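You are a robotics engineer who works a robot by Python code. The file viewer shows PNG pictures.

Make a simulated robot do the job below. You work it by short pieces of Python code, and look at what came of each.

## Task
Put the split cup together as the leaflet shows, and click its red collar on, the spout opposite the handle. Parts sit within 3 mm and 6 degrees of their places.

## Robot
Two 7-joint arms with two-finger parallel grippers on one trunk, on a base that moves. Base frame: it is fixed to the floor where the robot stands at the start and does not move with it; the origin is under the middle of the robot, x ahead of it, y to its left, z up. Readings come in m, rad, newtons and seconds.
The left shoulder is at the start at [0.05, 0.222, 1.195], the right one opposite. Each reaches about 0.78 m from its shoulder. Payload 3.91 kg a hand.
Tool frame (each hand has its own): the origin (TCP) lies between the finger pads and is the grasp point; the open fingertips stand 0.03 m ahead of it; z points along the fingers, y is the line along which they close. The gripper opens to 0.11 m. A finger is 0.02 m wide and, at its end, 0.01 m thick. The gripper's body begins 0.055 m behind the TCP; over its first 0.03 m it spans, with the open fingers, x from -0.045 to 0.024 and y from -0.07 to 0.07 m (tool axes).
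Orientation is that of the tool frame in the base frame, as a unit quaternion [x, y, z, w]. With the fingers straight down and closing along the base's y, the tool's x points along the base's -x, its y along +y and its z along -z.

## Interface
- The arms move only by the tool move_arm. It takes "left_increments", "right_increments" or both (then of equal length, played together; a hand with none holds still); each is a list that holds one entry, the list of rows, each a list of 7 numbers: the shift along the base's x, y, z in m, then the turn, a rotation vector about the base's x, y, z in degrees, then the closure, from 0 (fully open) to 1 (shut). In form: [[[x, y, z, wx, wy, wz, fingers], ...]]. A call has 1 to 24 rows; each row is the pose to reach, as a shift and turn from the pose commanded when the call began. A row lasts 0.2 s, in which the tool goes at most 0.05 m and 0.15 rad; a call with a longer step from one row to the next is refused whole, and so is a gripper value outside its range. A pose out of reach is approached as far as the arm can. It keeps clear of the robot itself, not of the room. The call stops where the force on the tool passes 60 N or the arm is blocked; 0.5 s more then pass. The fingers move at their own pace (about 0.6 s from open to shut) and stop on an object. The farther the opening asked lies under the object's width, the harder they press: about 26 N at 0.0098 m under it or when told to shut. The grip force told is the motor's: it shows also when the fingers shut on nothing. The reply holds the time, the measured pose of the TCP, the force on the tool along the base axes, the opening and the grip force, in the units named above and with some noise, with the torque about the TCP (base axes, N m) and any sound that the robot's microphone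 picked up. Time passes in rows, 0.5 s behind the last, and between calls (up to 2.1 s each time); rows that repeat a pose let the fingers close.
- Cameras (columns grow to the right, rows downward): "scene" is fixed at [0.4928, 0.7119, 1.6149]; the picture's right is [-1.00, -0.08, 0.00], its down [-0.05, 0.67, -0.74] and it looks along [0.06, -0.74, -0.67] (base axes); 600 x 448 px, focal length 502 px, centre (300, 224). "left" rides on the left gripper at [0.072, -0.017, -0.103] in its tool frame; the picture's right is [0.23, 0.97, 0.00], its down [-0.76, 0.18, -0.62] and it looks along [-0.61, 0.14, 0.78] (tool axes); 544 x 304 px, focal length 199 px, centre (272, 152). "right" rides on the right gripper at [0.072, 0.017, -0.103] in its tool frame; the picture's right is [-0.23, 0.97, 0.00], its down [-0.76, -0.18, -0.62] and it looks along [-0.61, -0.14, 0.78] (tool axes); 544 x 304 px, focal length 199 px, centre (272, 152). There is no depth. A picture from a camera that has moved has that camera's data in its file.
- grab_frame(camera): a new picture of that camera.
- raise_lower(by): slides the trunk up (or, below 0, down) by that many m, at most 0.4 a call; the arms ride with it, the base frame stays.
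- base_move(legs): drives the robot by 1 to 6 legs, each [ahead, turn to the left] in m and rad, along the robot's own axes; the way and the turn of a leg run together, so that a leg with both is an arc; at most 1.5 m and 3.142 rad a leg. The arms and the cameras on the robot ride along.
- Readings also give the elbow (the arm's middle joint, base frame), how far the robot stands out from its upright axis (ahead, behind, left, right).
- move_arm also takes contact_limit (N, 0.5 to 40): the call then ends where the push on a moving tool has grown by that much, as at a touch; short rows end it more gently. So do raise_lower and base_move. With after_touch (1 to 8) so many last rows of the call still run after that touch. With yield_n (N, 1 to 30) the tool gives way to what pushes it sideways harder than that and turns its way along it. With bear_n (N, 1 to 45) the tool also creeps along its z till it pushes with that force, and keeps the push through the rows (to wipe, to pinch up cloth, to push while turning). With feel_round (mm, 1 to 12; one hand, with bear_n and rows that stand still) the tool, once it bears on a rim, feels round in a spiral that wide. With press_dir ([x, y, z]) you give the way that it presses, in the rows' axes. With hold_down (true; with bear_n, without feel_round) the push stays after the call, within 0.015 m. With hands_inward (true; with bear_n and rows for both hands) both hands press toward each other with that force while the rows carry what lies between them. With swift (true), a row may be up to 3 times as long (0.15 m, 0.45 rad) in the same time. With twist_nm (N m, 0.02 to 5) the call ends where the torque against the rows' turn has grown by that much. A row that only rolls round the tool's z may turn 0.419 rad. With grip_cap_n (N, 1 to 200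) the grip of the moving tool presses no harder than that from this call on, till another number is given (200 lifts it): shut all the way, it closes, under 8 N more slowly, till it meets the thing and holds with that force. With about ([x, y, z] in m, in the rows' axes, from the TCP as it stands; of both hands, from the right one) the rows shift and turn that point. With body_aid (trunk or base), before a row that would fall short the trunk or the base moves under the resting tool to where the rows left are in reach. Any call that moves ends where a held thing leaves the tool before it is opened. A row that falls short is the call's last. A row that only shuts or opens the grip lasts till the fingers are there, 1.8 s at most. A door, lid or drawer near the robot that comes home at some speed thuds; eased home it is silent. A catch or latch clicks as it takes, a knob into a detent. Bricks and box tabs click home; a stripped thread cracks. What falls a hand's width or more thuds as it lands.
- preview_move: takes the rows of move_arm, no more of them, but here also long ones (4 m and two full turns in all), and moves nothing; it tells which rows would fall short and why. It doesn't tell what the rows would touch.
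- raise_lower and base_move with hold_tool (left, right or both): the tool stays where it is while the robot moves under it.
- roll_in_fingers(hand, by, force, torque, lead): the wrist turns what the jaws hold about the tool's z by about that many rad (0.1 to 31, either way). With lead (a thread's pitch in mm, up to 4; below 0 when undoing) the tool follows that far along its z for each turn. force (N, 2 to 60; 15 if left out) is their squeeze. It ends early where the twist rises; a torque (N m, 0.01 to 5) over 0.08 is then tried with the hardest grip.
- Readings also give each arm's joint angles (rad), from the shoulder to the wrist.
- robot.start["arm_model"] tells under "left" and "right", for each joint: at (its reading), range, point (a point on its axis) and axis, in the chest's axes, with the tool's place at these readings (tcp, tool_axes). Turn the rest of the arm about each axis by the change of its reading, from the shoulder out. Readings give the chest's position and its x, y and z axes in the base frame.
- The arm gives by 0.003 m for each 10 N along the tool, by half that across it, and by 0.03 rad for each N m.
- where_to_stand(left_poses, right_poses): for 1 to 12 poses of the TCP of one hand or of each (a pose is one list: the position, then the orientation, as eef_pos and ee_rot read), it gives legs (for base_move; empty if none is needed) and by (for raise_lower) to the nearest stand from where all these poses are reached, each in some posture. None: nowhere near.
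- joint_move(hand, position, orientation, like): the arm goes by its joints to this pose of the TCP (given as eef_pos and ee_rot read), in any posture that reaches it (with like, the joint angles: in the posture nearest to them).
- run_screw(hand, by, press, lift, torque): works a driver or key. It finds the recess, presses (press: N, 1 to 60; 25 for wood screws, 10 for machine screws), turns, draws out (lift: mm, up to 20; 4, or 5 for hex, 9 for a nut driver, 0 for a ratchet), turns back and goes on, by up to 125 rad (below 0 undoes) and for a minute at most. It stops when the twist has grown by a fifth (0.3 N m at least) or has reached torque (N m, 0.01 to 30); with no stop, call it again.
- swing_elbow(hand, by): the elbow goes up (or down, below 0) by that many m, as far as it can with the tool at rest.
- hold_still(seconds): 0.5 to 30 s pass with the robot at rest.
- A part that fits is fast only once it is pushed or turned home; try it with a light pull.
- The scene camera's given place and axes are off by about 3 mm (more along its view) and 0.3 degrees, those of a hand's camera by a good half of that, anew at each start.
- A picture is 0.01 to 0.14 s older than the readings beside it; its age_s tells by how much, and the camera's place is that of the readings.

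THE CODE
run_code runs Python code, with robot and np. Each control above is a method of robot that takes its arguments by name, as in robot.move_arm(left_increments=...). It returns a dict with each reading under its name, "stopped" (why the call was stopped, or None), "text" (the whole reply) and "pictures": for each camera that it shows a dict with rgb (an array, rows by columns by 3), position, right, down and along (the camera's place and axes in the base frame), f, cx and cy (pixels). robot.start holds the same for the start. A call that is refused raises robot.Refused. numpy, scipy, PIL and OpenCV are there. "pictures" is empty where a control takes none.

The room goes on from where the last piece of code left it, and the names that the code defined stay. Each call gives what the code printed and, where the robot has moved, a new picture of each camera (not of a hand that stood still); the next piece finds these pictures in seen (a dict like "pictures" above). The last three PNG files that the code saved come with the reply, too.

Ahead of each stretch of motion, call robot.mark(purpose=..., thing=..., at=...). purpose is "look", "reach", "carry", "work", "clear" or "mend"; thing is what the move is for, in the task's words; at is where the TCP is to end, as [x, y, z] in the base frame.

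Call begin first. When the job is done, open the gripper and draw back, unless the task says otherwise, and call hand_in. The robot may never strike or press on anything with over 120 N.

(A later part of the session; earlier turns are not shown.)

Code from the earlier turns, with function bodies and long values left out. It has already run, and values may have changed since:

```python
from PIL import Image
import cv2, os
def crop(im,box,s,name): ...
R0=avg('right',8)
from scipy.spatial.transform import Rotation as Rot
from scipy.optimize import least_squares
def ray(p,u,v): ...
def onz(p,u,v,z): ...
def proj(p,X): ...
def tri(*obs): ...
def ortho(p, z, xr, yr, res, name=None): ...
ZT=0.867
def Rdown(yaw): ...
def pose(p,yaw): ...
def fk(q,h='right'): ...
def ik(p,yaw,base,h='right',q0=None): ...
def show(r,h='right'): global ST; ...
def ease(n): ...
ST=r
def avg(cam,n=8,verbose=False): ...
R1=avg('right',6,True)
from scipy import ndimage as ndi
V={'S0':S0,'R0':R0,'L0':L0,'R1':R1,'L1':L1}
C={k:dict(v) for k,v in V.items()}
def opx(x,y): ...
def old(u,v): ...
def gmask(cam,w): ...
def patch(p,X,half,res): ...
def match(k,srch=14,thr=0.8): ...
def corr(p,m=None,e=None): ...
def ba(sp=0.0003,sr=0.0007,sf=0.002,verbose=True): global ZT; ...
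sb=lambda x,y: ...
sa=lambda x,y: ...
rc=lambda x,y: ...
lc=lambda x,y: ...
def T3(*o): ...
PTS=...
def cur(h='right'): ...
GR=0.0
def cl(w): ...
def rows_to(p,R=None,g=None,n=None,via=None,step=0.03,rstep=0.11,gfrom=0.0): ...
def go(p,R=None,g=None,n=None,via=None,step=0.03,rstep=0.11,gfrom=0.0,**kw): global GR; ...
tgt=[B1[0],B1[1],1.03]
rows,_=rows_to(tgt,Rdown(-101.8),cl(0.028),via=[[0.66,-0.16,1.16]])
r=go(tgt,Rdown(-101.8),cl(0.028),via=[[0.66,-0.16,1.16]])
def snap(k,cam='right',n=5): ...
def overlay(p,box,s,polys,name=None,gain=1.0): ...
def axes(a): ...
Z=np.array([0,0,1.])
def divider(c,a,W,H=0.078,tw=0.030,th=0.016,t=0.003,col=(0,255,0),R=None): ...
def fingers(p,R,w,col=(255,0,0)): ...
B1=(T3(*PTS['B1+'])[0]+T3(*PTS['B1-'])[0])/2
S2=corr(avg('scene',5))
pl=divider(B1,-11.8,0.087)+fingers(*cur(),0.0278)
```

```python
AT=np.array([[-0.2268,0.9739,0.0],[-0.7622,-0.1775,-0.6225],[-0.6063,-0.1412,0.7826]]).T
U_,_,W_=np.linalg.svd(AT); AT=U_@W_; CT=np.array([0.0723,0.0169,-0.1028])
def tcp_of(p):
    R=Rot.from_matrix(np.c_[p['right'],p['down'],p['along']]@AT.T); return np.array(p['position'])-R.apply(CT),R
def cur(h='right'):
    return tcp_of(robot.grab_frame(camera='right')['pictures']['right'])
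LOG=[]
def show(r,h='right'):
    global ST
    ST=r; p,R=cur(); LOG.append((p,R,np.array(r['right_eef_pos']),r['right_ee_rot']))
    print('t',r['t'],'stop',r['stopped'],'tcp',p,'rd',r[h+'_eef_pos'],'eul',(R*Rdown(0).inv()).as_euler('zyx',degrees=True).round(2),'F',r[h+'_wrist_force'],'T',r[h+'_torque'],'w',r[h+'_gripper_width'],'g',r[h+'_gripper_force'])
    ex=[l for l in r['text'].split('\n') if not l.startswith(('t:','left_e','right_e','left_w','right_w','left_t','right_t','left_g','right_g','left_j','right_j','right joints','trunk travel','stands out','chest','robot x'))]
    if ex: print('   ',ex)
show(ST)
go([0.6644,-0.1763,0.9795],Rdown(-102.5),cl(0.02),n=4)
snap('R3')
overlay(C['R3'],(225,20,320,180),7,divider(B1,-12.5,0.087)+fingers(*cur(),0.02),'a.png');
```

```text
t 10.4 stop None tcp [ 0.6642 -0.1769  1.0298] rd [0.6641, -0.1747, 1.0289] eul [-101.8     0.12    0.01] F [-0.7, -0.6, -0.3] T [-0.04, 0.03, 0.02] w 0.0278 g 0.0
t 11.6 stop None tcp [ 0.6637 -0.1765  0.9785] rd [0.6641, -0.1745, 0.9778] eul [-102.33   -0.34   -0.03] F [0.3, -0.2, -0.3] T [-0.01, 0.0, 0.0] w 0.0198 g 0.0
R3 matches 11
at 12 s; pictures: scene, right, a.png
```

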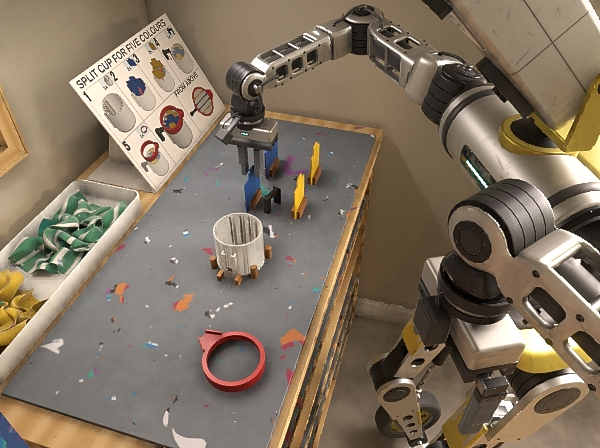

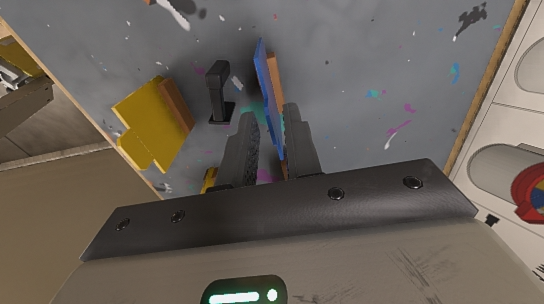

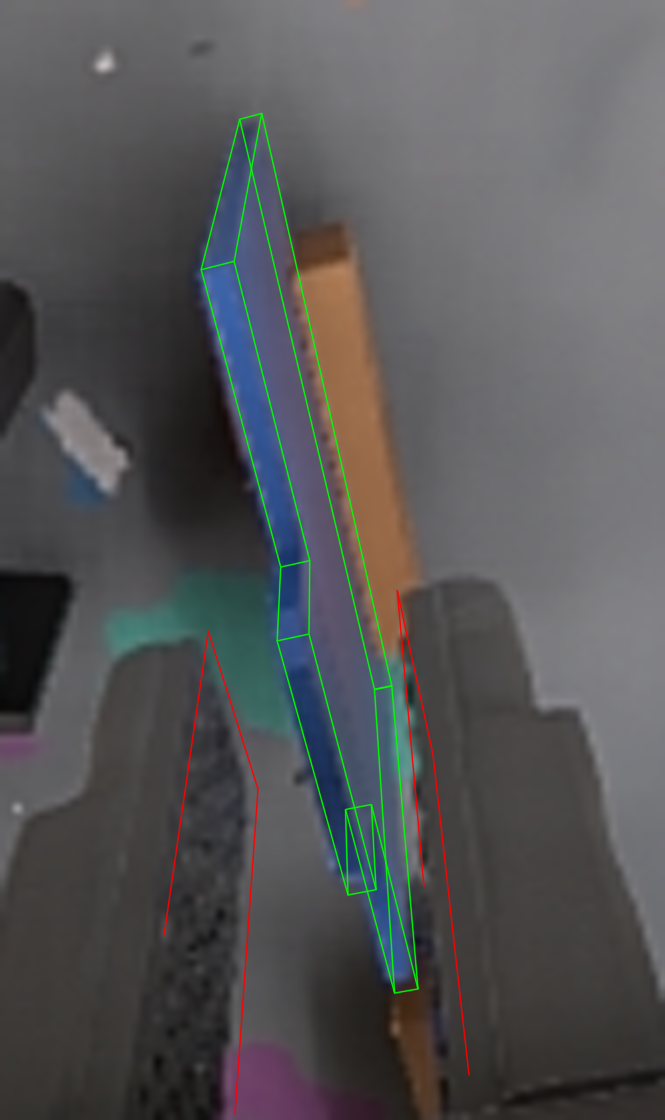

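```python
ba(verbose=False)
def samp(p,X):
    uv=proj(p,X)-0.5
    im=np.asarray(p['rgb']).astype(float)
    return np.stack([ndi.map_coordinates(im[...,c],[uv[...,1],uv[...,0]],order=3,mode='nearest') for c in range(3)],-1)
def circle(c,r,n=72,a0=0,a1=360):
    a=np.radians(np.linspace(a0,a1,n)); return np.array(c)+r*np.c_[np.cos(a),np.sin(a),0*a]
def rimpts(p,c,r,w=0.004,angs=None):
    out=[]
    for a in np.radians(np.arange(0,360,4) if angs is None else angs):
        rr=r+np.linspace(-w,w,81); X=c+np.c_[rr*np.cos(a),rr*np.sin(a),0*rr]
        uv=proj(p,X); h_,w_=p['rgb'].shape[:2]
        if uv[:,0].min()<1 or uv[:,1].min()<1 or uv[:,0].max()>w_-1: continue
        out.append(X)
    X=np.array(out); g=samp(p,X).mean(-1); i=g.argmax(1); ok=(i>2)&(i<78)&(g.max(1)>170)
    return proj(p,X[np.arange(len(X)),i][ok])
cc=np.array([0.663,0.006,0.953]); rr=0.047
for it in range(3):
    RP={k:rimpts(C[k],cc,rr,0.006 if it==0 else 0.003) for k in ('S0','R1','L0','L1')}
    def f(x): return np.concatenate([[np.linalg.norm(onz(C[k],u,v,x[2])[:2]-x[:2])-x[3] for u,v in RP[k]] for k in RP])*1000
    s=least_squares(f,np.r_[cc,rr],loss='soft_l1',f_scale=0.3,x_scale=0.001); cc=s.x[:3]; rr=s.x[3]; print(s.x,np.std(s.fun),[len(v) for v in RP.values()])
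def unroll(p,c,r,a0,a1,z0,z1,name=None,res=0.0001):
    a=np.radians(np.arange(a0,a1,0.125)); z=np.arange(z1,z0,-res)
    Zz,A=np.meshgrid(z,a,indexing='ij'); im=np.clip(samp(p,np.stack([c[0]+r*np.cos(A),c[1]+r*np.sin(A),Zz],-1)),0,255).astype(np.uint8).copy()
    for t in range(int(np.ceil(a0/10)*10),int(a1),10):
        x=int((t-a0)*8); cv2.line(im,(x,0),(x,12),(255,0,0),1); cv2.putText(im,str(t),(x-14,26),0,0.4,(255,0,0),1)
    if name: Image.fromarray(im).save(name)
    return im
def plane(p,o,ex,ey,xr,yr,res=0.00012,name=None,grid=0.01,gain=1):
    xs=np.arange(xr[0],xr[1],res); ys=np.arange(yr[1],yr[0],-res)
    Y,X=np.meshgrid(ys,xs,indexing='ij'); im=np.clip(samp(p,o+X[...,None]*ex+Y[...,None]*ey)*gain,0,255).astype(np.uint8).copy()
    gx=np.arange(np.ceil(xr[0]/grid),xr[1]/grid)*grid; gy=np.arange(np.ceil(yr[0]/grid),yr[1]/grid)*grid
    for x in gx:
        cv2.putText(im,'%d'%round(x*1000),(int((x-xr[0])/res)-8,12),0,0.4,(255,0,0),1)
        for y in gy: cv2.drawMarker(im,(int(round((x-xr[0])/res)),int(round((yr[1]-y)/res))),(255,0,0),cv2.MARKER_CROSS,5,1)
    for y in gy: cv2.putText(im,'%d'%round(y*1000),(0,int((yr[1]-y)/res)+4),0,0.4,(255,0,0),1)
    if name: Image.fromarray(im).save(name)
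    return im
unroll(C['S0'],cc,0.043,-170,-40,0.89,0.96,'a.png')
sc=lambda x,y:('S0',(200+x/12,200+y/12)); l1=lambda x,y:('L1',(x/11,45+y/11)); r1=lambda x,y:('R1',(235+x/12,55+y/12))
for nm,o in {'pegA':(sc(643,803),l1(392,457),r1(735,268)),'pegB':(sc(815,565),r1(425,137)),'Tcorner-':(sc(418,675),l1(298,748)),'Tcorner+':(sc(260,643),l1(287,843))}.items():
    X,e=T3(*o); print(nm,X,e,np.degrees(np.arctan2(*(X-cc)[1::-1])),np.linalg.norm((X-cc)[:2]))
for X in (onz(C['S0'],*sc(155,692)[1],0.8965),onz(C['R1'],*r1(183,362)[1],0.8965)): print(X,np.degrees(np.arctan2(*(X-cc)[1::-1])),np.linalg.norm((X-cc)[:2]))
n,u=axes(-20)
plane(C['S0'],cc-[0,0,0.004],n,u,(-0.06,0.06),(-0.06,0.07),name='b.png');
plane(C['R1'],cc-[0,0,0.004],n,u,(-0.06,0.06),(-0.06,0.07),name='c.png');
```

```text
ZT 0.8695965678823074 0.0015256015572317656 {'scene': array([-3.47, -0.65, -0.29, -1.98,  8.42,  0.55,  0.19]), 'right': array([ 0.62, -0.13,  0.79, -1.8 ,  0.76,  0.8 ,  0.23]), 'left': array([ 0.18,  0.01, -0.44, -1.17, -0.57, -2.36, -0.56])} sd right [0.47 1.   1.27 1.27 1.16 1.24 1.54]
[0.6645 0.008  0.9543 0.0463] 0.7088329798969779 [90, 90, 87, 13]
[0.6645 0.008  0.9542 0.0463] 0.4650772554366992 [90, 90, 89, 17]
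[0.6645 0.008  0.9542 0.0463] 0.46593360575881115 [90, 90, 89, 17]
pegA [0.6304 0.0522 0.8972] [array([ 0.29, -0.01]), array([0.23, 0.12]), array([-0.1,  0.2])] 127.67131062407886 0.05582027840026215
pegB [ 0.6099 -0.0038  0.8977] [array([-0.13, -0.04]), array([ 0.02, -0.14])] -167.85236586397204 0.05585097200410628
Tcorner- [0.6623 0.0647 0.937 ] [array([-0.01,  0.1 ]), array([-0.16,  0.  ])] 92.16444664301528 0.05678119610479277
Tcorner+ [0.689  0.0572 0.9343] [array([-0.01,  0.09]), array([-0.14,  0.  ])] 63.49230574392853 0.054945916265966
[0.7149 0.0331 0.8965] 26.500240132787752 0.05631237338073538
[ 0.6517 -0.0463  0.8965] -103.24624164460499 0.055788421245451
at 12 s; pictures: a.png, b.png, c.png
```

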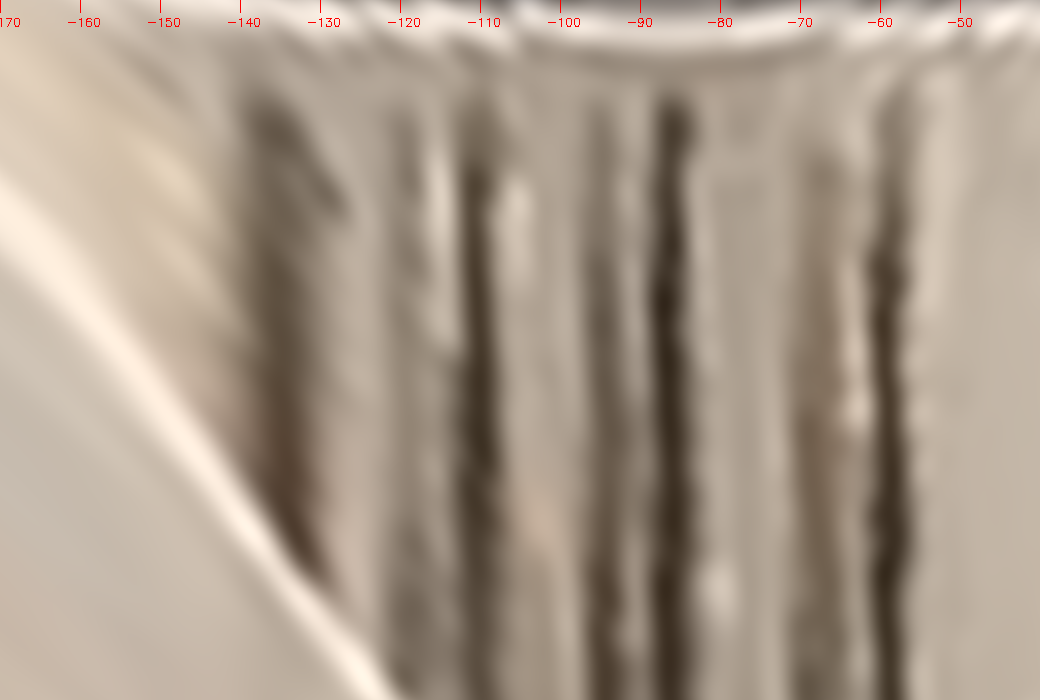

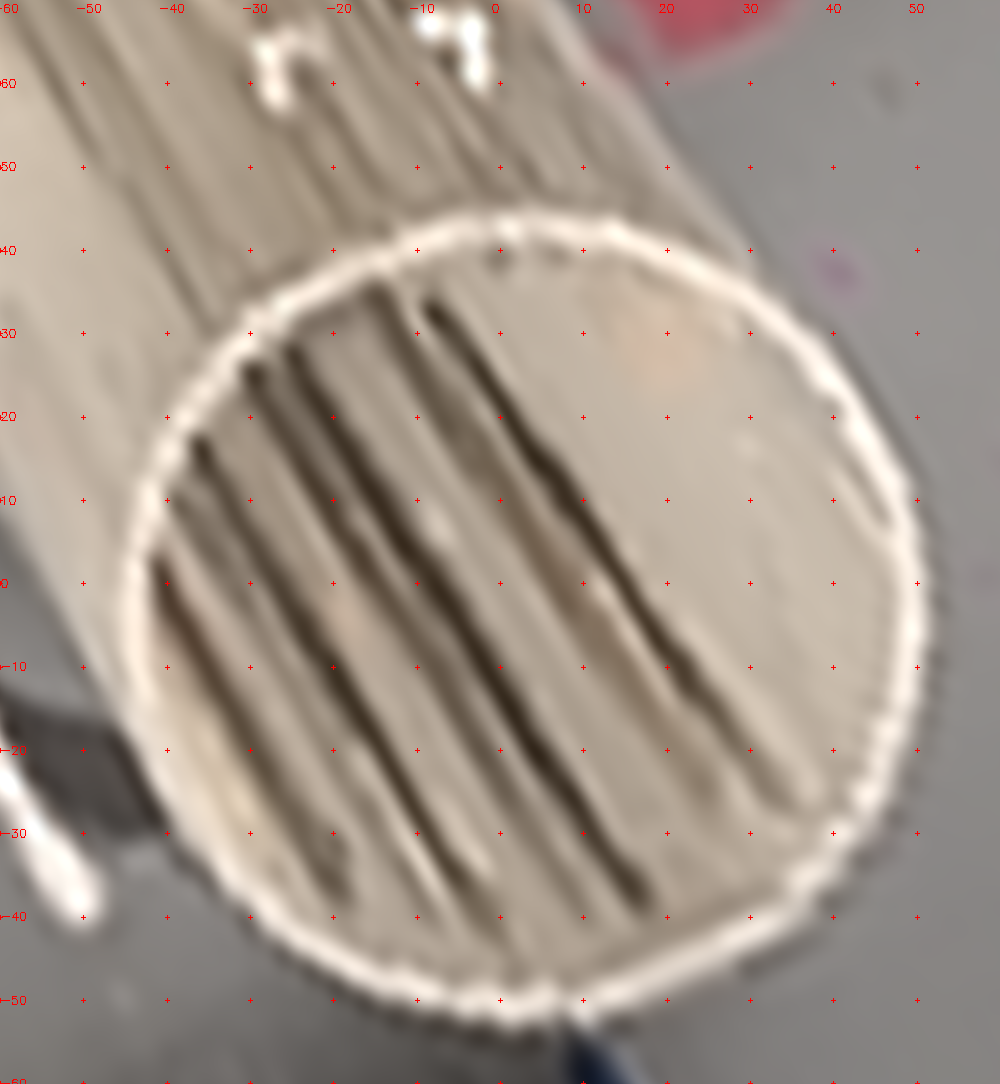

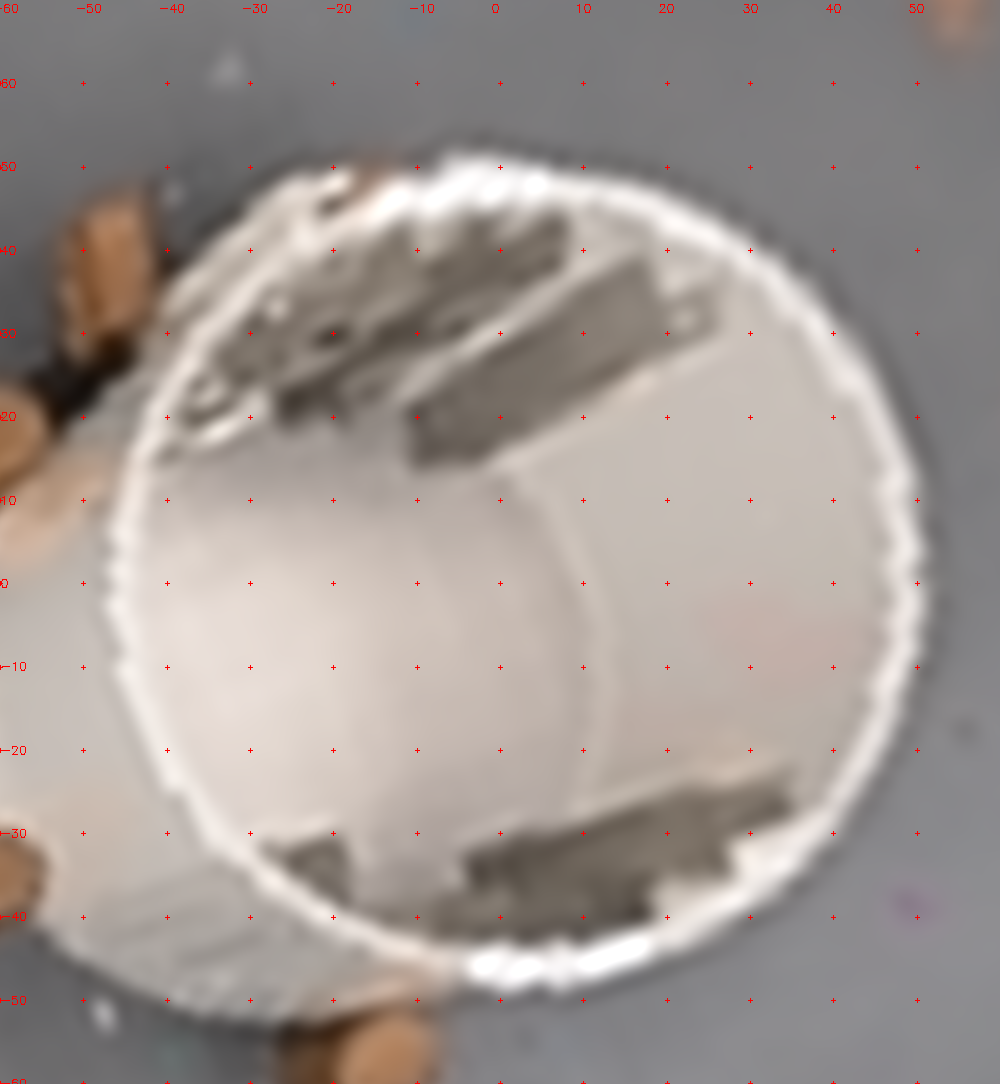

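```python
def grip(g,**kw):
    global GR
    r=robot.move_arm(right_increments=[[[0,0,0,0,0,0,float(g)]]],**kw); GR=g; show(r); return r
def path_rows(pts,R=None,g=None,rad=0.04,step=0.028,rstep=0.10,rwin=(0,1),gwin=(0,1),n=None):
    p0,Ra=cur(); P_=[p0]+[np.array(p,float) for p in pts]; B=[P_[0]]
    rads=rad if hasattr(rad,'__len__') else [rad]*len(P_)
    for i in range(1,len(P_)-1):
        a,b,c=P_[i-1:i+2]; la,lc_=np.linalg.norm(a-b),np.linalg.norm(c-b); rd=rads[i-1]
        s=b+(a-b)/la*min(rd,la*(0.999 if i==1 else 0.499)); e=b+(c-b)/lc_*min(rd,lc_*(0.999 if i==len(P_)-2 else 0.499))
        B+=[s*(1-t)**2+2*b*t*(1-t)+e*t*t for t in np.linspace(0,1,20)]
    B=np.array(B+[P_[-1]]); L=np.r_[0,np.cumsum(np.linalg.norm(np.diff(B,axis=0),axis=1))]
    rv=np.zeros(3) if R is None else (R*Ra.inv()).as_rotvec(); g=GR if g is None else g
    if n is None: n=int(min(24,max(2,np.ceil(L[-1]/step),np.ceil(np.linalg.norm(rv)/rstep/(rwin[1]-rwin[0])))))
    t=np.arange(1,n+1)/n; S=0.25*t+0.75*t*t*(3-2*t); rows=[]
    for s in S:
        q=np.array([np.interp(s*L[-1],L,B[:,i]) for i in range(3)])
        sr=np.clip((s-rwin[0])/(rwin[1]-rwin[0]),0,1); sg=np.clip((s-gwin[0])/(gwin[1]-gwin[0]),0,1)
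        rows.append([float(x) for x in list(q-p0)+list(np.degrees(rv*sr))+[np.clip(GR+(g-GR)*sg,0,1)]])
    return rows,g
def path(pts,R=None,g=None,rad=0.04,step=0.028,rstep=0.10,rwin=(0,1),gwin=(0,1),n=None,**kw):
    global GR
    rows,g=path_rows(pts,R,g,rad,step,rstep,rwin,gwin,n)
    r=robot.move_arm(right_increments=[rows],**kw); GR=g; show(r); return r
grip(1.0); snap('R4')
CA=-12.6; n,u=axes(CA)
t=cc-0.009*n
robot.mark(purpose='carry',thing='first blue divider',at=[float(t[0]),float(t[1]),0.982])
p0,_=cur()
if ST['right_gripper_width']<0.006:
    path([[p0[0],p0[1],1.092],[t[0],t[1],1.092],[t[0],t[1],1.071]],Rdown(-90+CA),rad=0.06,rwin=(0.2,0.9))
    snap('R5'); S2=corr(avg('scene',5))
    crop(V['R4'],(225,20,320,180),7,'a.png'); crop(V['R5'],(205,10,325,130),9,'b.png'); crop(S2,(200,130,280,290),7,'c.png')
```

```text
t 12.2 stop None tcp [ 0.6637 -0.1765  0.9784] rd [0.664, -0.1745, 0.9777] eul [-102.33   -0.35   -0.04] F [-0.6, -0.3, -0.4] T [0.03, -0.01, 0.02] w 0.0019 g 26.3
    ['left_mean force: [0.23, 0.14, 0.64]', 'right_mean force: [-0.29, 0.23, -0.17]']
R4 matches 10
t 14.9 stop None tcp [0.6571 0.0115 1.0713] rd [0.658, 0.0125, 1.0709] eul [-102.91    0.14   -0.18] F [-0.2, 0.0, 0.3] T [0.02, 0.05, -0.03] w 0.0019 g 26.5
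R5 matches 18
at 15 s; pictures: scene, right, a.png, b.png, c.png
```

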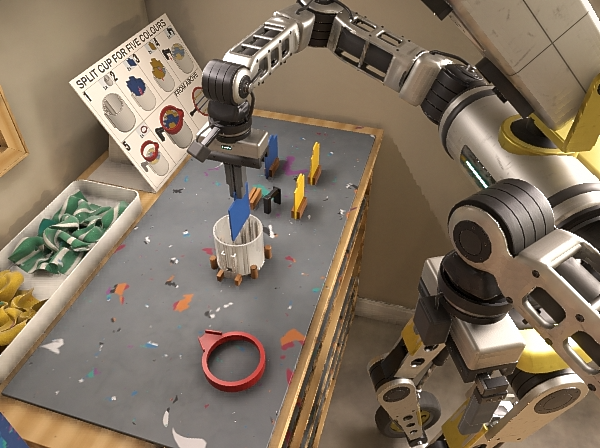

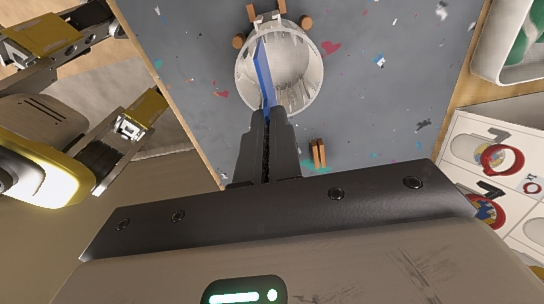

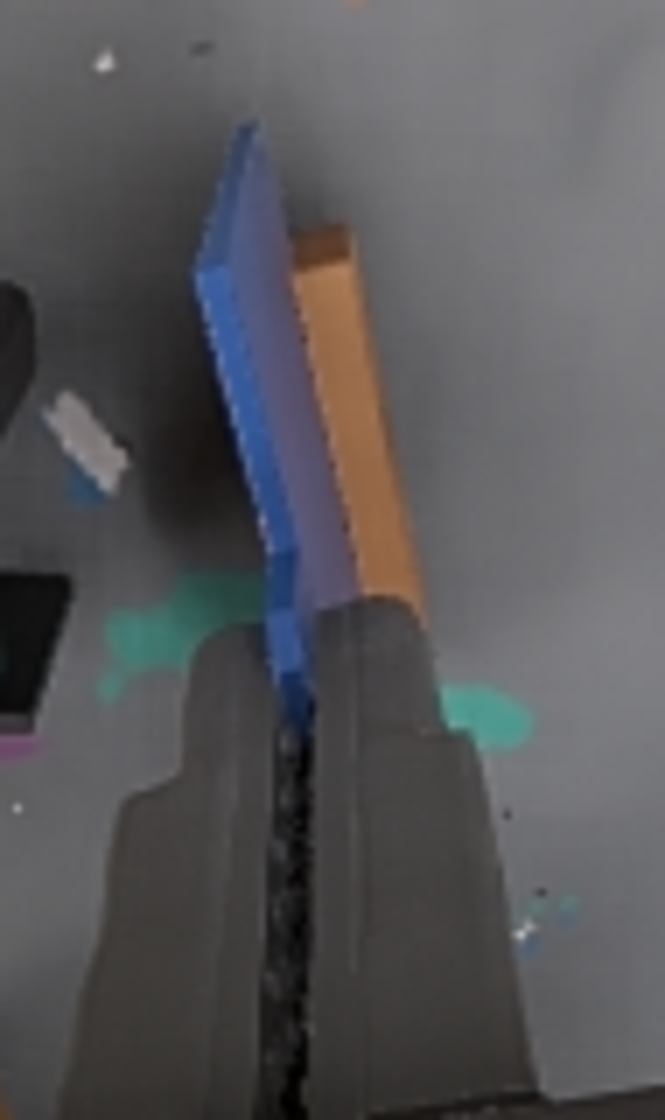

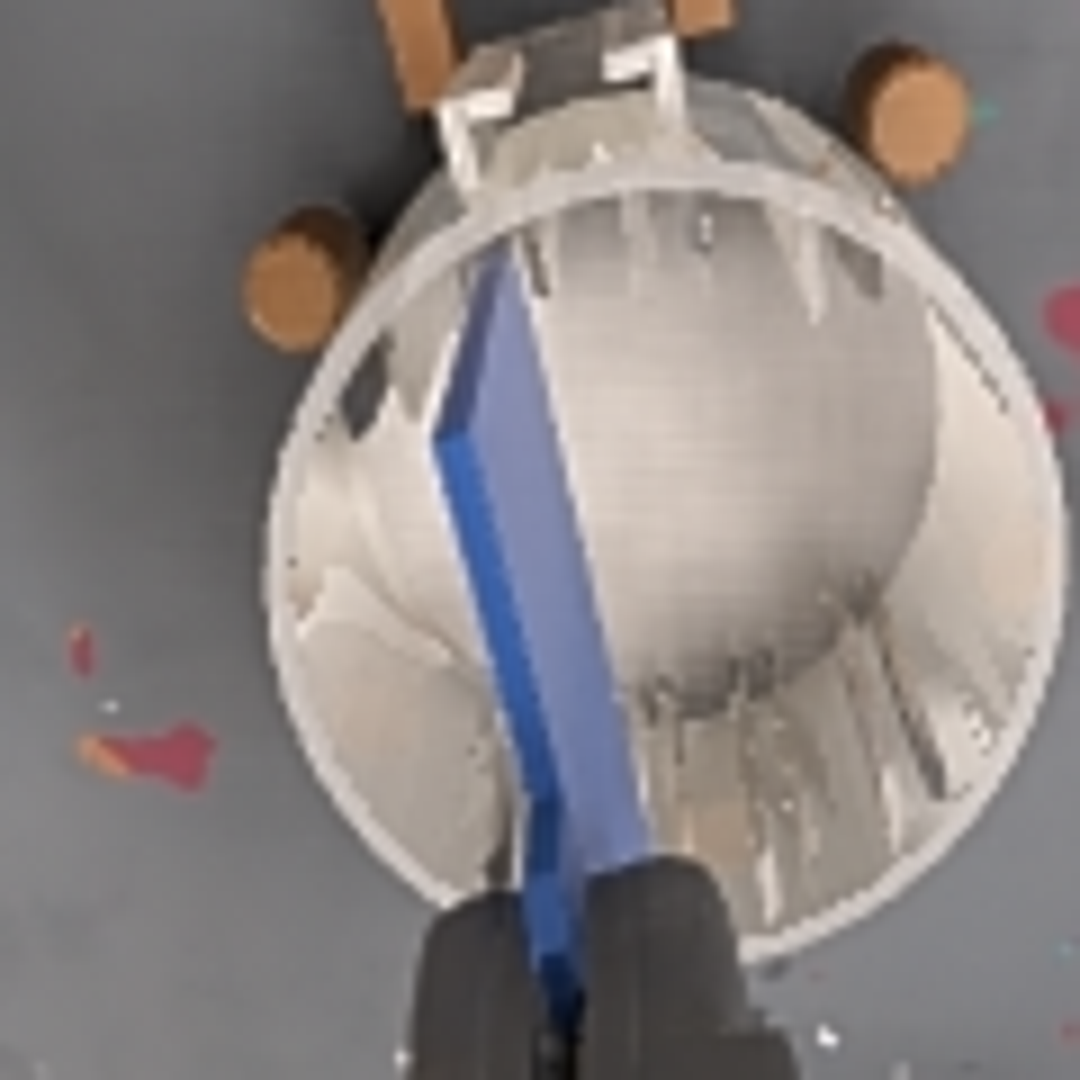

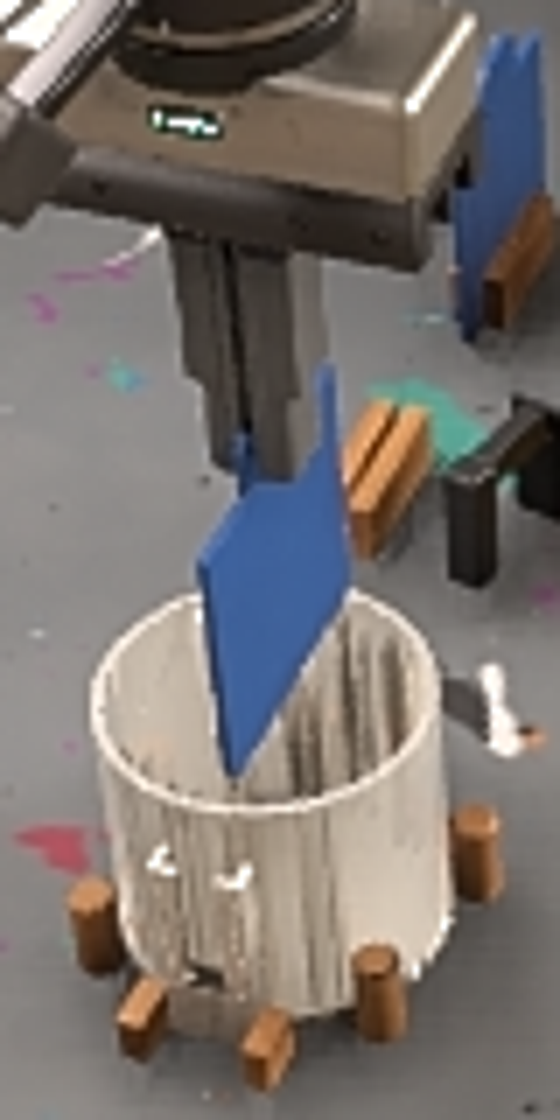

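```python
ba()
def rimfit(keys,cc,rr):
    # centre line of the bright rim, from its two edges
    for it in range(2):
        RP={}
        for k in keys:
            p=C[k]; pts=[]
            a=np.radians(np.arange(0,360,3)); d=np.linspace(-0.004,0.004,81)
            X=cc+np.stack([np.outer(np.cos(a),rr+d),np.outer(np.sin(a),rr+d),np.zeros((len(a),81))],-1)
            g=samp(p,X).mean(-1); dg=np.gradient(g,axis=1)
            for j in range(len(a)):
                i0=dg[j,5:42].argmax()+5; i1=dg[j,40:76].argmin()+40
                if dg[j,i0]>0.8 and dg[j,i1]<-0.8 and 5<i0<41 and 40<i1<75 and g[j,40]>170: pts.append((proj(p,X[j,i0])+proj(p,X[j,i1]))/2)
            RP[k]=pts
        def f(x): return np.concatenate([np.array([np.linalg.norm(onz(C[k],u,v,x[2])[:2]-x[:2])-x[3] for u,v in RP[k]])*(1 if k in('S0','R1','L0') else 2) for k in RP])*1000
        s=least_squares(f,np.r_[cc,rr],loss='soft_l1',f_scale=0.3,x_scale=0.001); cc=s.x[:3]; rr=s.x[3]
    print(s.x.round(5),np.median(abs(s.fun)),[len(v) for v in RP.values()]); return cc,rr
np.set_printoptions(precision=5)
rimfit(['S0','R1','L0'],cc,rr); cc,rr=rimfit(['S0','R1','L0','R5'],cc,rr)
def boxpts(c,A,lo,hi): return np.array([c+A@np.array([x,y,z]) for x in (lo[0],hi[0]) for y in (lo[1],hi[1]) for z in (lo[2],hi[2])])
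def divboxes(c,A,W,H=0.078,tw=0.03,th=0.016,t=0.003): return [boxpts(c,A,(-t/2,-W/2,-H),(t/2,W/2,0)),boxpts(c,A,(-t/2,-tw/2,-0.002),(t/2,tw/2,th))]
from scipy.spatial import ConvexHull
def silfit(model,x0,sig,views,occ=None,its=4,srch=2.0,gmin=6):
    # model(x,k)-> list of convex point sets ; views: dict k->cam ; occ: dict k-> list of occluding convex point sets
    x=np.array(x0,float); x0=x.copy(); sig=np.array(sig,float)
    for it in range(its):
        M={}
        for k,p in views.items():
            UV=[proj(p,b) for b in model(x,k)]; Hs=[ConvexHull(q) for q in UV]; Os=[ConvexHull(proj(p,b)) for b in (occ or {}).get(k,[])]
            im=np.asarray(p['rgb']).astype(float); rows=[]; off=0
            for bi,(q,h) in enumerate(zip(UV,Hs)):
                for (i,j),eq in zip(h.simplices,h.equations):
                    L=np.linalg.norm(q[i]-q[j]); m=max(1,int(L/1.2))
                    for t in (np.arange(m)+0.5)/m:
                        pt=q[i]*(1-t)+q[j]*t
                        if not(2<pt[0]<im.shape[1]-2 and 2<pt[1]<im.shape[0]-2): continue
                        if any((hh.equations@np.r_[pt,1]).max()<0.3 for bj,hh in enumerate(Hs) if bj!=bi): continue
                        if any((hh.equations@np.r_[pt,1]).max()<1.5 for hh in Os): continue
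                        sr=srch if it<2 else 1.2; d=np.arange(-sr,sr+0.01,0.1); pp=pt+d[:,None]*eq[:2]-0.5
                        rows.append((i+off,j+off,t,eq[:2],pt,d,pp))
                off+=len(q)
            if not rows: continue
            PP=np.array([r[6] for r in rows]); g=np.stack([ndi.map_coordinates(im[...,c],[PP[...,1],PP[...,0]],order=3) for c in range(3)],-1)
            gm=np.linalg.norm(np.gradient(g,0.1,axis=1),axis=2); am=gm.argmax(1); ok=(am>1)&(am<gm.shape[1]-2)&(gm.max(1)>gmin)
            rows=[(r[0],r[1],r[2],*r[3],r[4]@r[3]+r[5][a]) for r,a,o in zip(rows,am,ok) if o]
            M[k]=np.array(rows)
        def f(y):
            x=x0+y*sig; rs=[]
            for k,m in M.items():
                q=proj(views[k],np.concatenate(model(x,k))); pt=q[m[:,0].astype(int)]*(1-m[:,2:3])+q[m[:,1].astype(int)]*m[:,2:3]
                d=((pt*m[:,3:5]).sum(1)-m[:,5])/0.3; rs.append(0.6*d/(1+d*d/2)**0.35)
            return np.concatenate(rs+[y])
        s=least_squares(f,(x-x0)/sig,diff_step=None); x=x0+s.x*sig
    sd=np.sqrt(np.diag(np.linalg.inv(s.jac.T@s.jac)))*sig
    print('fit',x,'sd',sd,'n',{k:len(m) for k,m in M.items()},'rms',np.std(s.fun).round(2)); return x
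def AA(a): n,u=axes(a); return np.c_[n,u,Z]
def stand(c): return boxpts(np.r_[c[:2],ZT],AA(-12.6),(-0.011,-0.031,0),(0.011,0.031,0.023))
def fing(p,R,w): return [boxpts(p,R.as_matrix(),(-.011,min(s*w/2,s*(w/2+.016)),-.06),(.011,max(s*w/2,s*(w/2+.016)),.031)) for s in (-1,1)]
def palm(p,R): return [boxpts(p,R.as_matrix(),(-.045,-.075,-.085),(.026,.075,-.052))]
def hocc(k): p,R=tcp_of(V[k]); return fing(p,R,V[k]['st']['right_gripper_width'] if 'st' in V[k] else 0.11)+palm(p,R)
mod=lambda x,k: divboxes(x[:3],AA(-12.6)@Rot.from_rotvec(x[3:6]).as_matrix(),*x[6:])
xB=silfit(mod,[*B1,0,0,0,0.0865,0.078,0.03,0.016,0.003],[.002]*3+[1e-5,.01,.01]+[.002]*4+[.0005],{k:C[k] for k in('S0','R1','R2','R3')},{'S0':[stand(B1)],'R1':[stand(B1)],'R2':hocc('R2'),'R3':hocc('R3')})
plane(C['R5'],cc-[0,0,0.000],n,u,(-0.06,0.06),(-0.06,0.07),name='a.png');
plane(C['R5'],cc-[0,0,0.018],n,u,(-0.03,0.03),(0.03,0.07),res=0.00006,grid=0.005,name='b.png');
```

```text
S0 107 med px 0.08 e [ 0.04  0.    0.    0.03  0.1  -0.14]
R0 30 med px 0.1 e [ 0.08 -0.6   0.17 -0.16 -0.28  1.49]
L0 33 med px 0.08 e [ 0.14 -0.61  0.78 -2.09 -0.46 -0.  ]
R1 72 med px 0.07 e [-0.03  0.07 -0.06  0.12 -0.05  0.04]
L1 28 med px 0.08 e [-0.04  0.08 -0.08  0.14 -0.02  0.07]
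R2 19 med px 0.13 e [-0.    0.11 -0.56  0.3  -0.26 -0.84]
R3 11 med px 0.09 e [ 0.09 -0.08  0.34 -0.26 -0.    0.3 ]
R4 10 med px 0.09 e [ 0.03 -0.04  0.36 -0.24 -0.01  0.28]
R5 18 med px 0.08 e [-0.12 -0.01 -0.11  0.21  0.33  0.02]
ZT 0.8692853414996489 0.001494984984018697 {'scene': array([-3.84, -0.18, -0.55, -1.76,  8.67,  0.84,  0.16]), 'right': array([ 0.84,  0.01,  0.86, -1.54,  0.26,  0.83,  0.25]), 'left': array([ 0.46,  0.13, -0.16, -1.21, -0.81, -2.07, -0.66])} sd right [0.41 0.97 1.24 1.06 1.02 1.12 1.45]
[0.66475 0.00815 0.95433 0.04641] 0.2346568383999048 [120, 109, 84]
[0.66471 0.00823 0.95442 0.0465 ] 0.2344042460563911 [118, 110, 85, 90]
fit [ 0.66413 -0.17649  0.9443   0.      -0.00015  0.0043   0.08474  0.07437  0.03015  0.01736  0.00308] sd [0.00007 0.00014 0.00043 0.00001 0.00192 0.00151 0.00035 0.00094 0.00056 0.00048 0.00017] n {'S0': 53, 'R1': 74, 'R2': 163, 'R3': 196} rms 0.54
at 15 s; pictures: a.png, b.png
```

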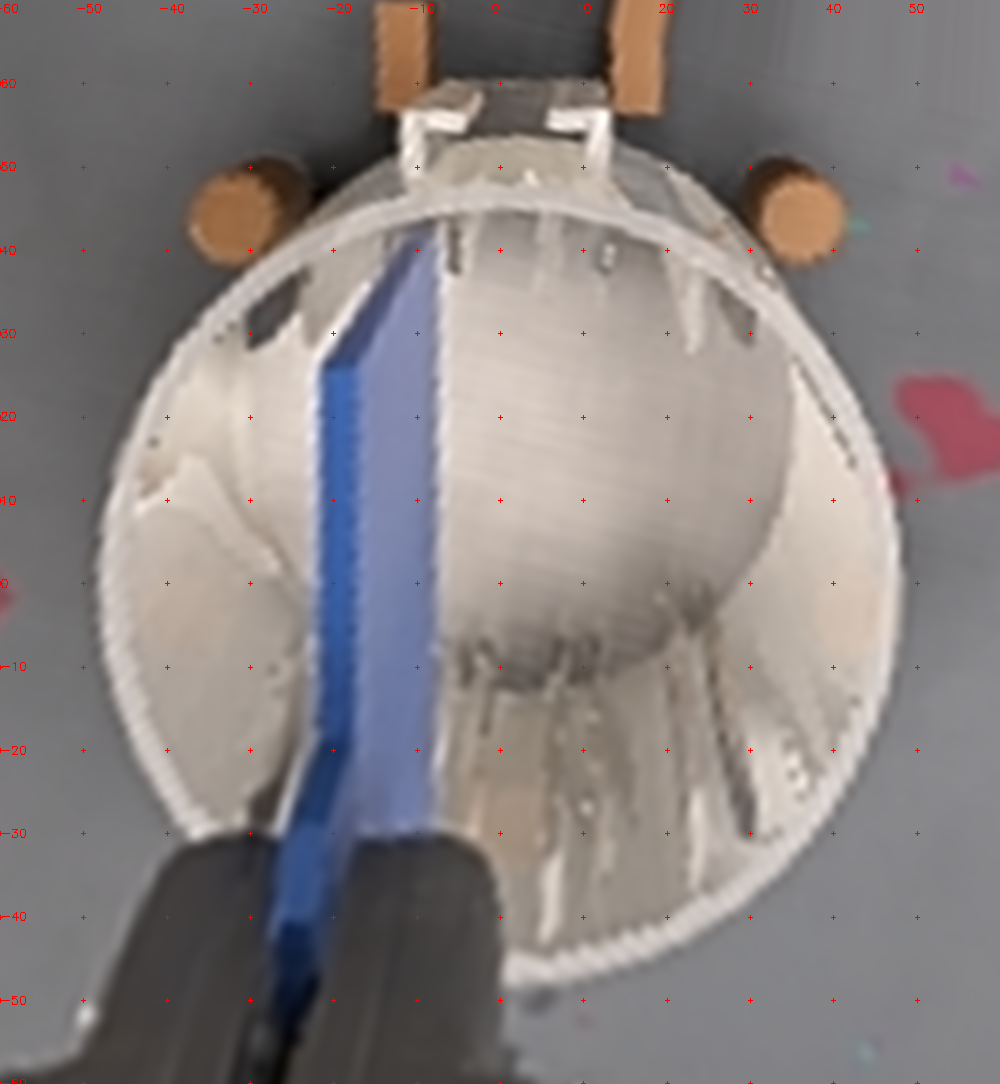

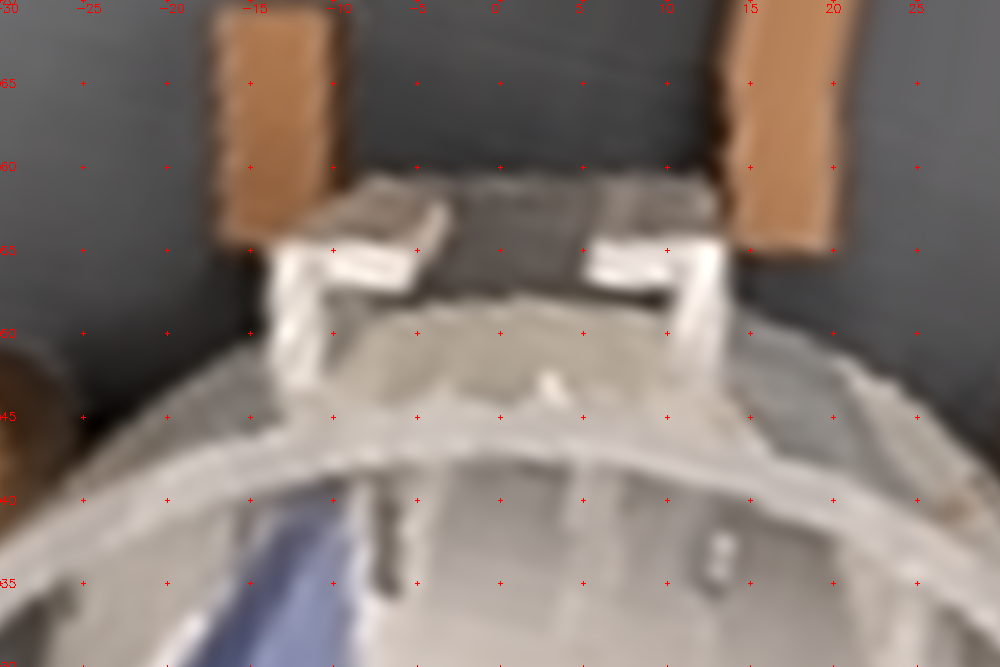

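```python
def wire(bs,col=(0,255,0)):
    return [([b[i],b[j]],col) for b in bs for i in range(8) for j in range(i+1,8) if bin(i^j).count('1')==1]
def hstack(ims,name):
    h=max(i.shape[0] for i in ims); Image.fromarray(np.hstack([np.pad(i,((0,h-i.shape[0]),(0,4),(0,0))) for i in ims])).save(name)
w=wire(mod(xB,0))
hstack([overlay(C['S0'],(238,158,268,218),14,w),overlay(C['R1'],(155,70,220,110),10,w),overlay(C['R3'],(248,30,292,165),7,w)],'a.png')
p5,R5_=tcp_of(V['R5'])
xH=silfit(mod,[*(p5-[0,0,0.032]),0,0,0,0.0855,0.076,0.03,0.017,0.003],[.002]*3+[.01,.01,.01]+[.002]*4+[.0003],{'R5':C['R5'],'S2':S2},{'S2':hocc('R5'),'R5':hocc('R5')})
w=wire(mod(xH,0))
hstack([overlay(S2,(220,175,260,248),13,w),overlay(C['R5'],(245,30,292,125),10,w)],'b.png')
def rel(X): return (np.asarray(X)-cc)@AA(CA)*1000
print(rel(mod(xH,0)[0]).round(2))
im=plane(C['R5'],cc-0.041*u,n,Z,(-0.015,0.04),(-0.085,0.005),res=0.0001,grid=0.005)
Image.fromarray(np.clip((im.astype(float)-110)*2.2,0,255).astype(np.uint8)).save('c.png')
```

```text
fit [ 0.65701  0.01143  1.03954 -0.0041   0.00388 -0.00808  0.08584  0.07729  0.03154  0.01701  0.003  ] sd [0.00018 0.00047 0.00062 0.00604 0.00262 0.00308 0.00093 0.00095 0.00143 0.002   0.00023] n {'R5': 107, 'S2': 75} rms 0.4
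[[-10.37 -41.78   8.01]
 [-10.06 -41.47  85.3 ]
 [ -9.67  44.05   7.66]
 [ -9.37  44.37  84.95]
 [ -7.36 -41.81   8.  ]
 [ -7.06 -41.49  85.29]
 [ -6.67  44.02   7.65]
 [ -6.37  44.34  84.93]]
at 15 s; pictures: a.png, b.png, c.png
```

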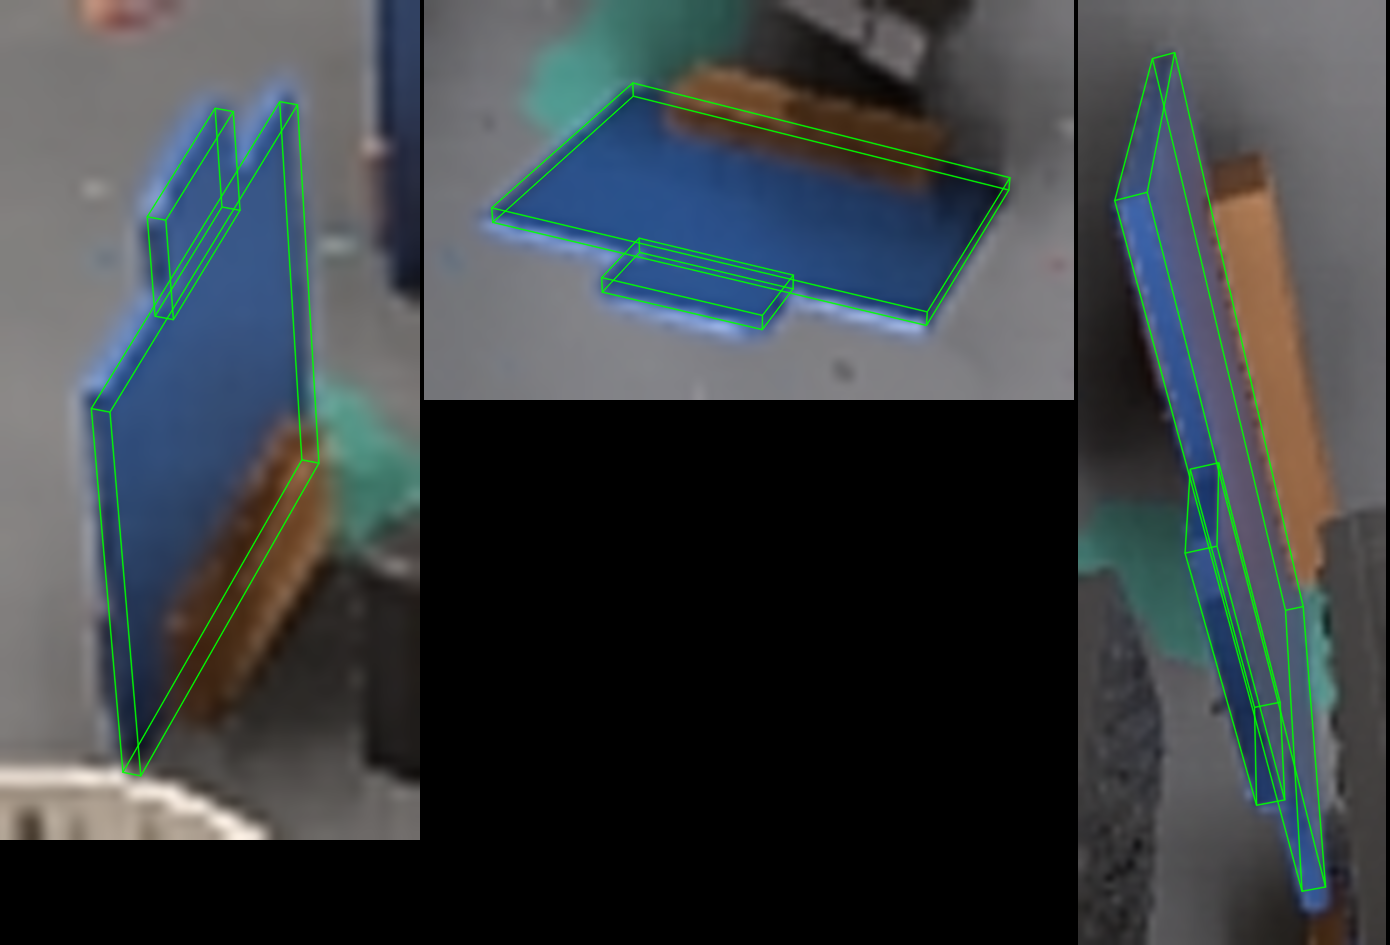

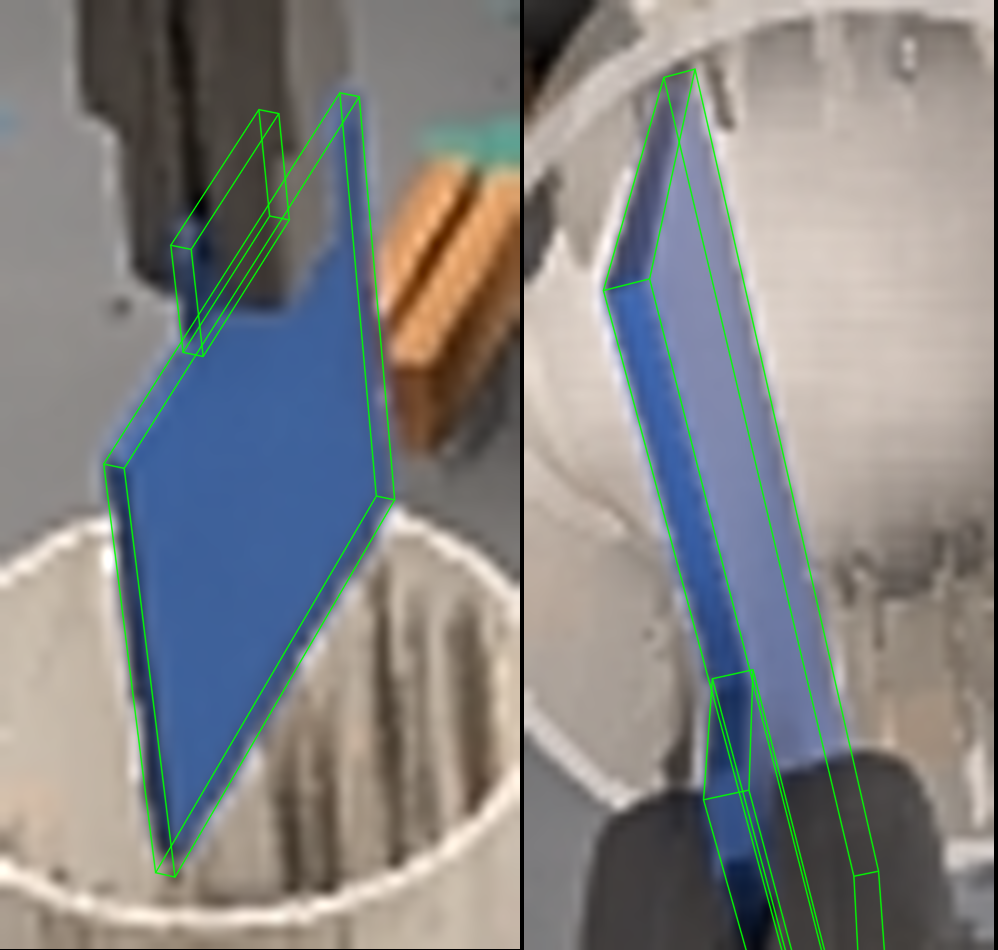

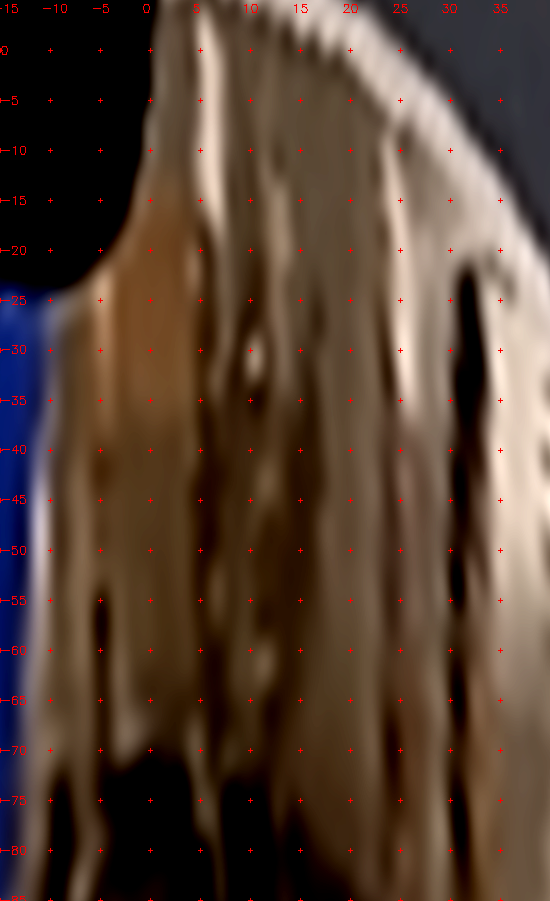

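```python
bc=mod(xH,0)[0][::2].mean(0); HP=R5_.inv().apply(bc-p5); print('held pt',HP)
def held():
    p,R=cur(); b=rel(p+R.apply(HP)); print('   held point n,u,z',b.round(2)); return b
def to_held(nn,uu,zz,yaw=None):
    R=Rdown(-90+CA if yaw is None else yaw); return cc+AA(CA)@np.array([nn,uu,zz])/1000-R.apply(HP),R
p,R=to_held(-9,0,1.5)
go(p,R,n=3,contact_limit=3); held()
snap('R6'); plane(C['R6'],cc,n,u,(-0.05,0.05),(-0.05,0.06),name='a.png');
```

```text
held pt [-0.00001 -0.0002   0.10904]
t 15.8 stop None tcp [0.65576 0.00819 1.06571] rd [0.656, 0.0111, 1.0644] eul [-102.47    0.24   -0.14] F [-0.4, 0.9, -0.8] T [0.02, 0.0, -0.02] w 0.0019 g 26.2
   held point n,u,z [-9.33 -2.37  2.25]
R6 matches 16
at 16 s; pictures: scene, right, a.png
```

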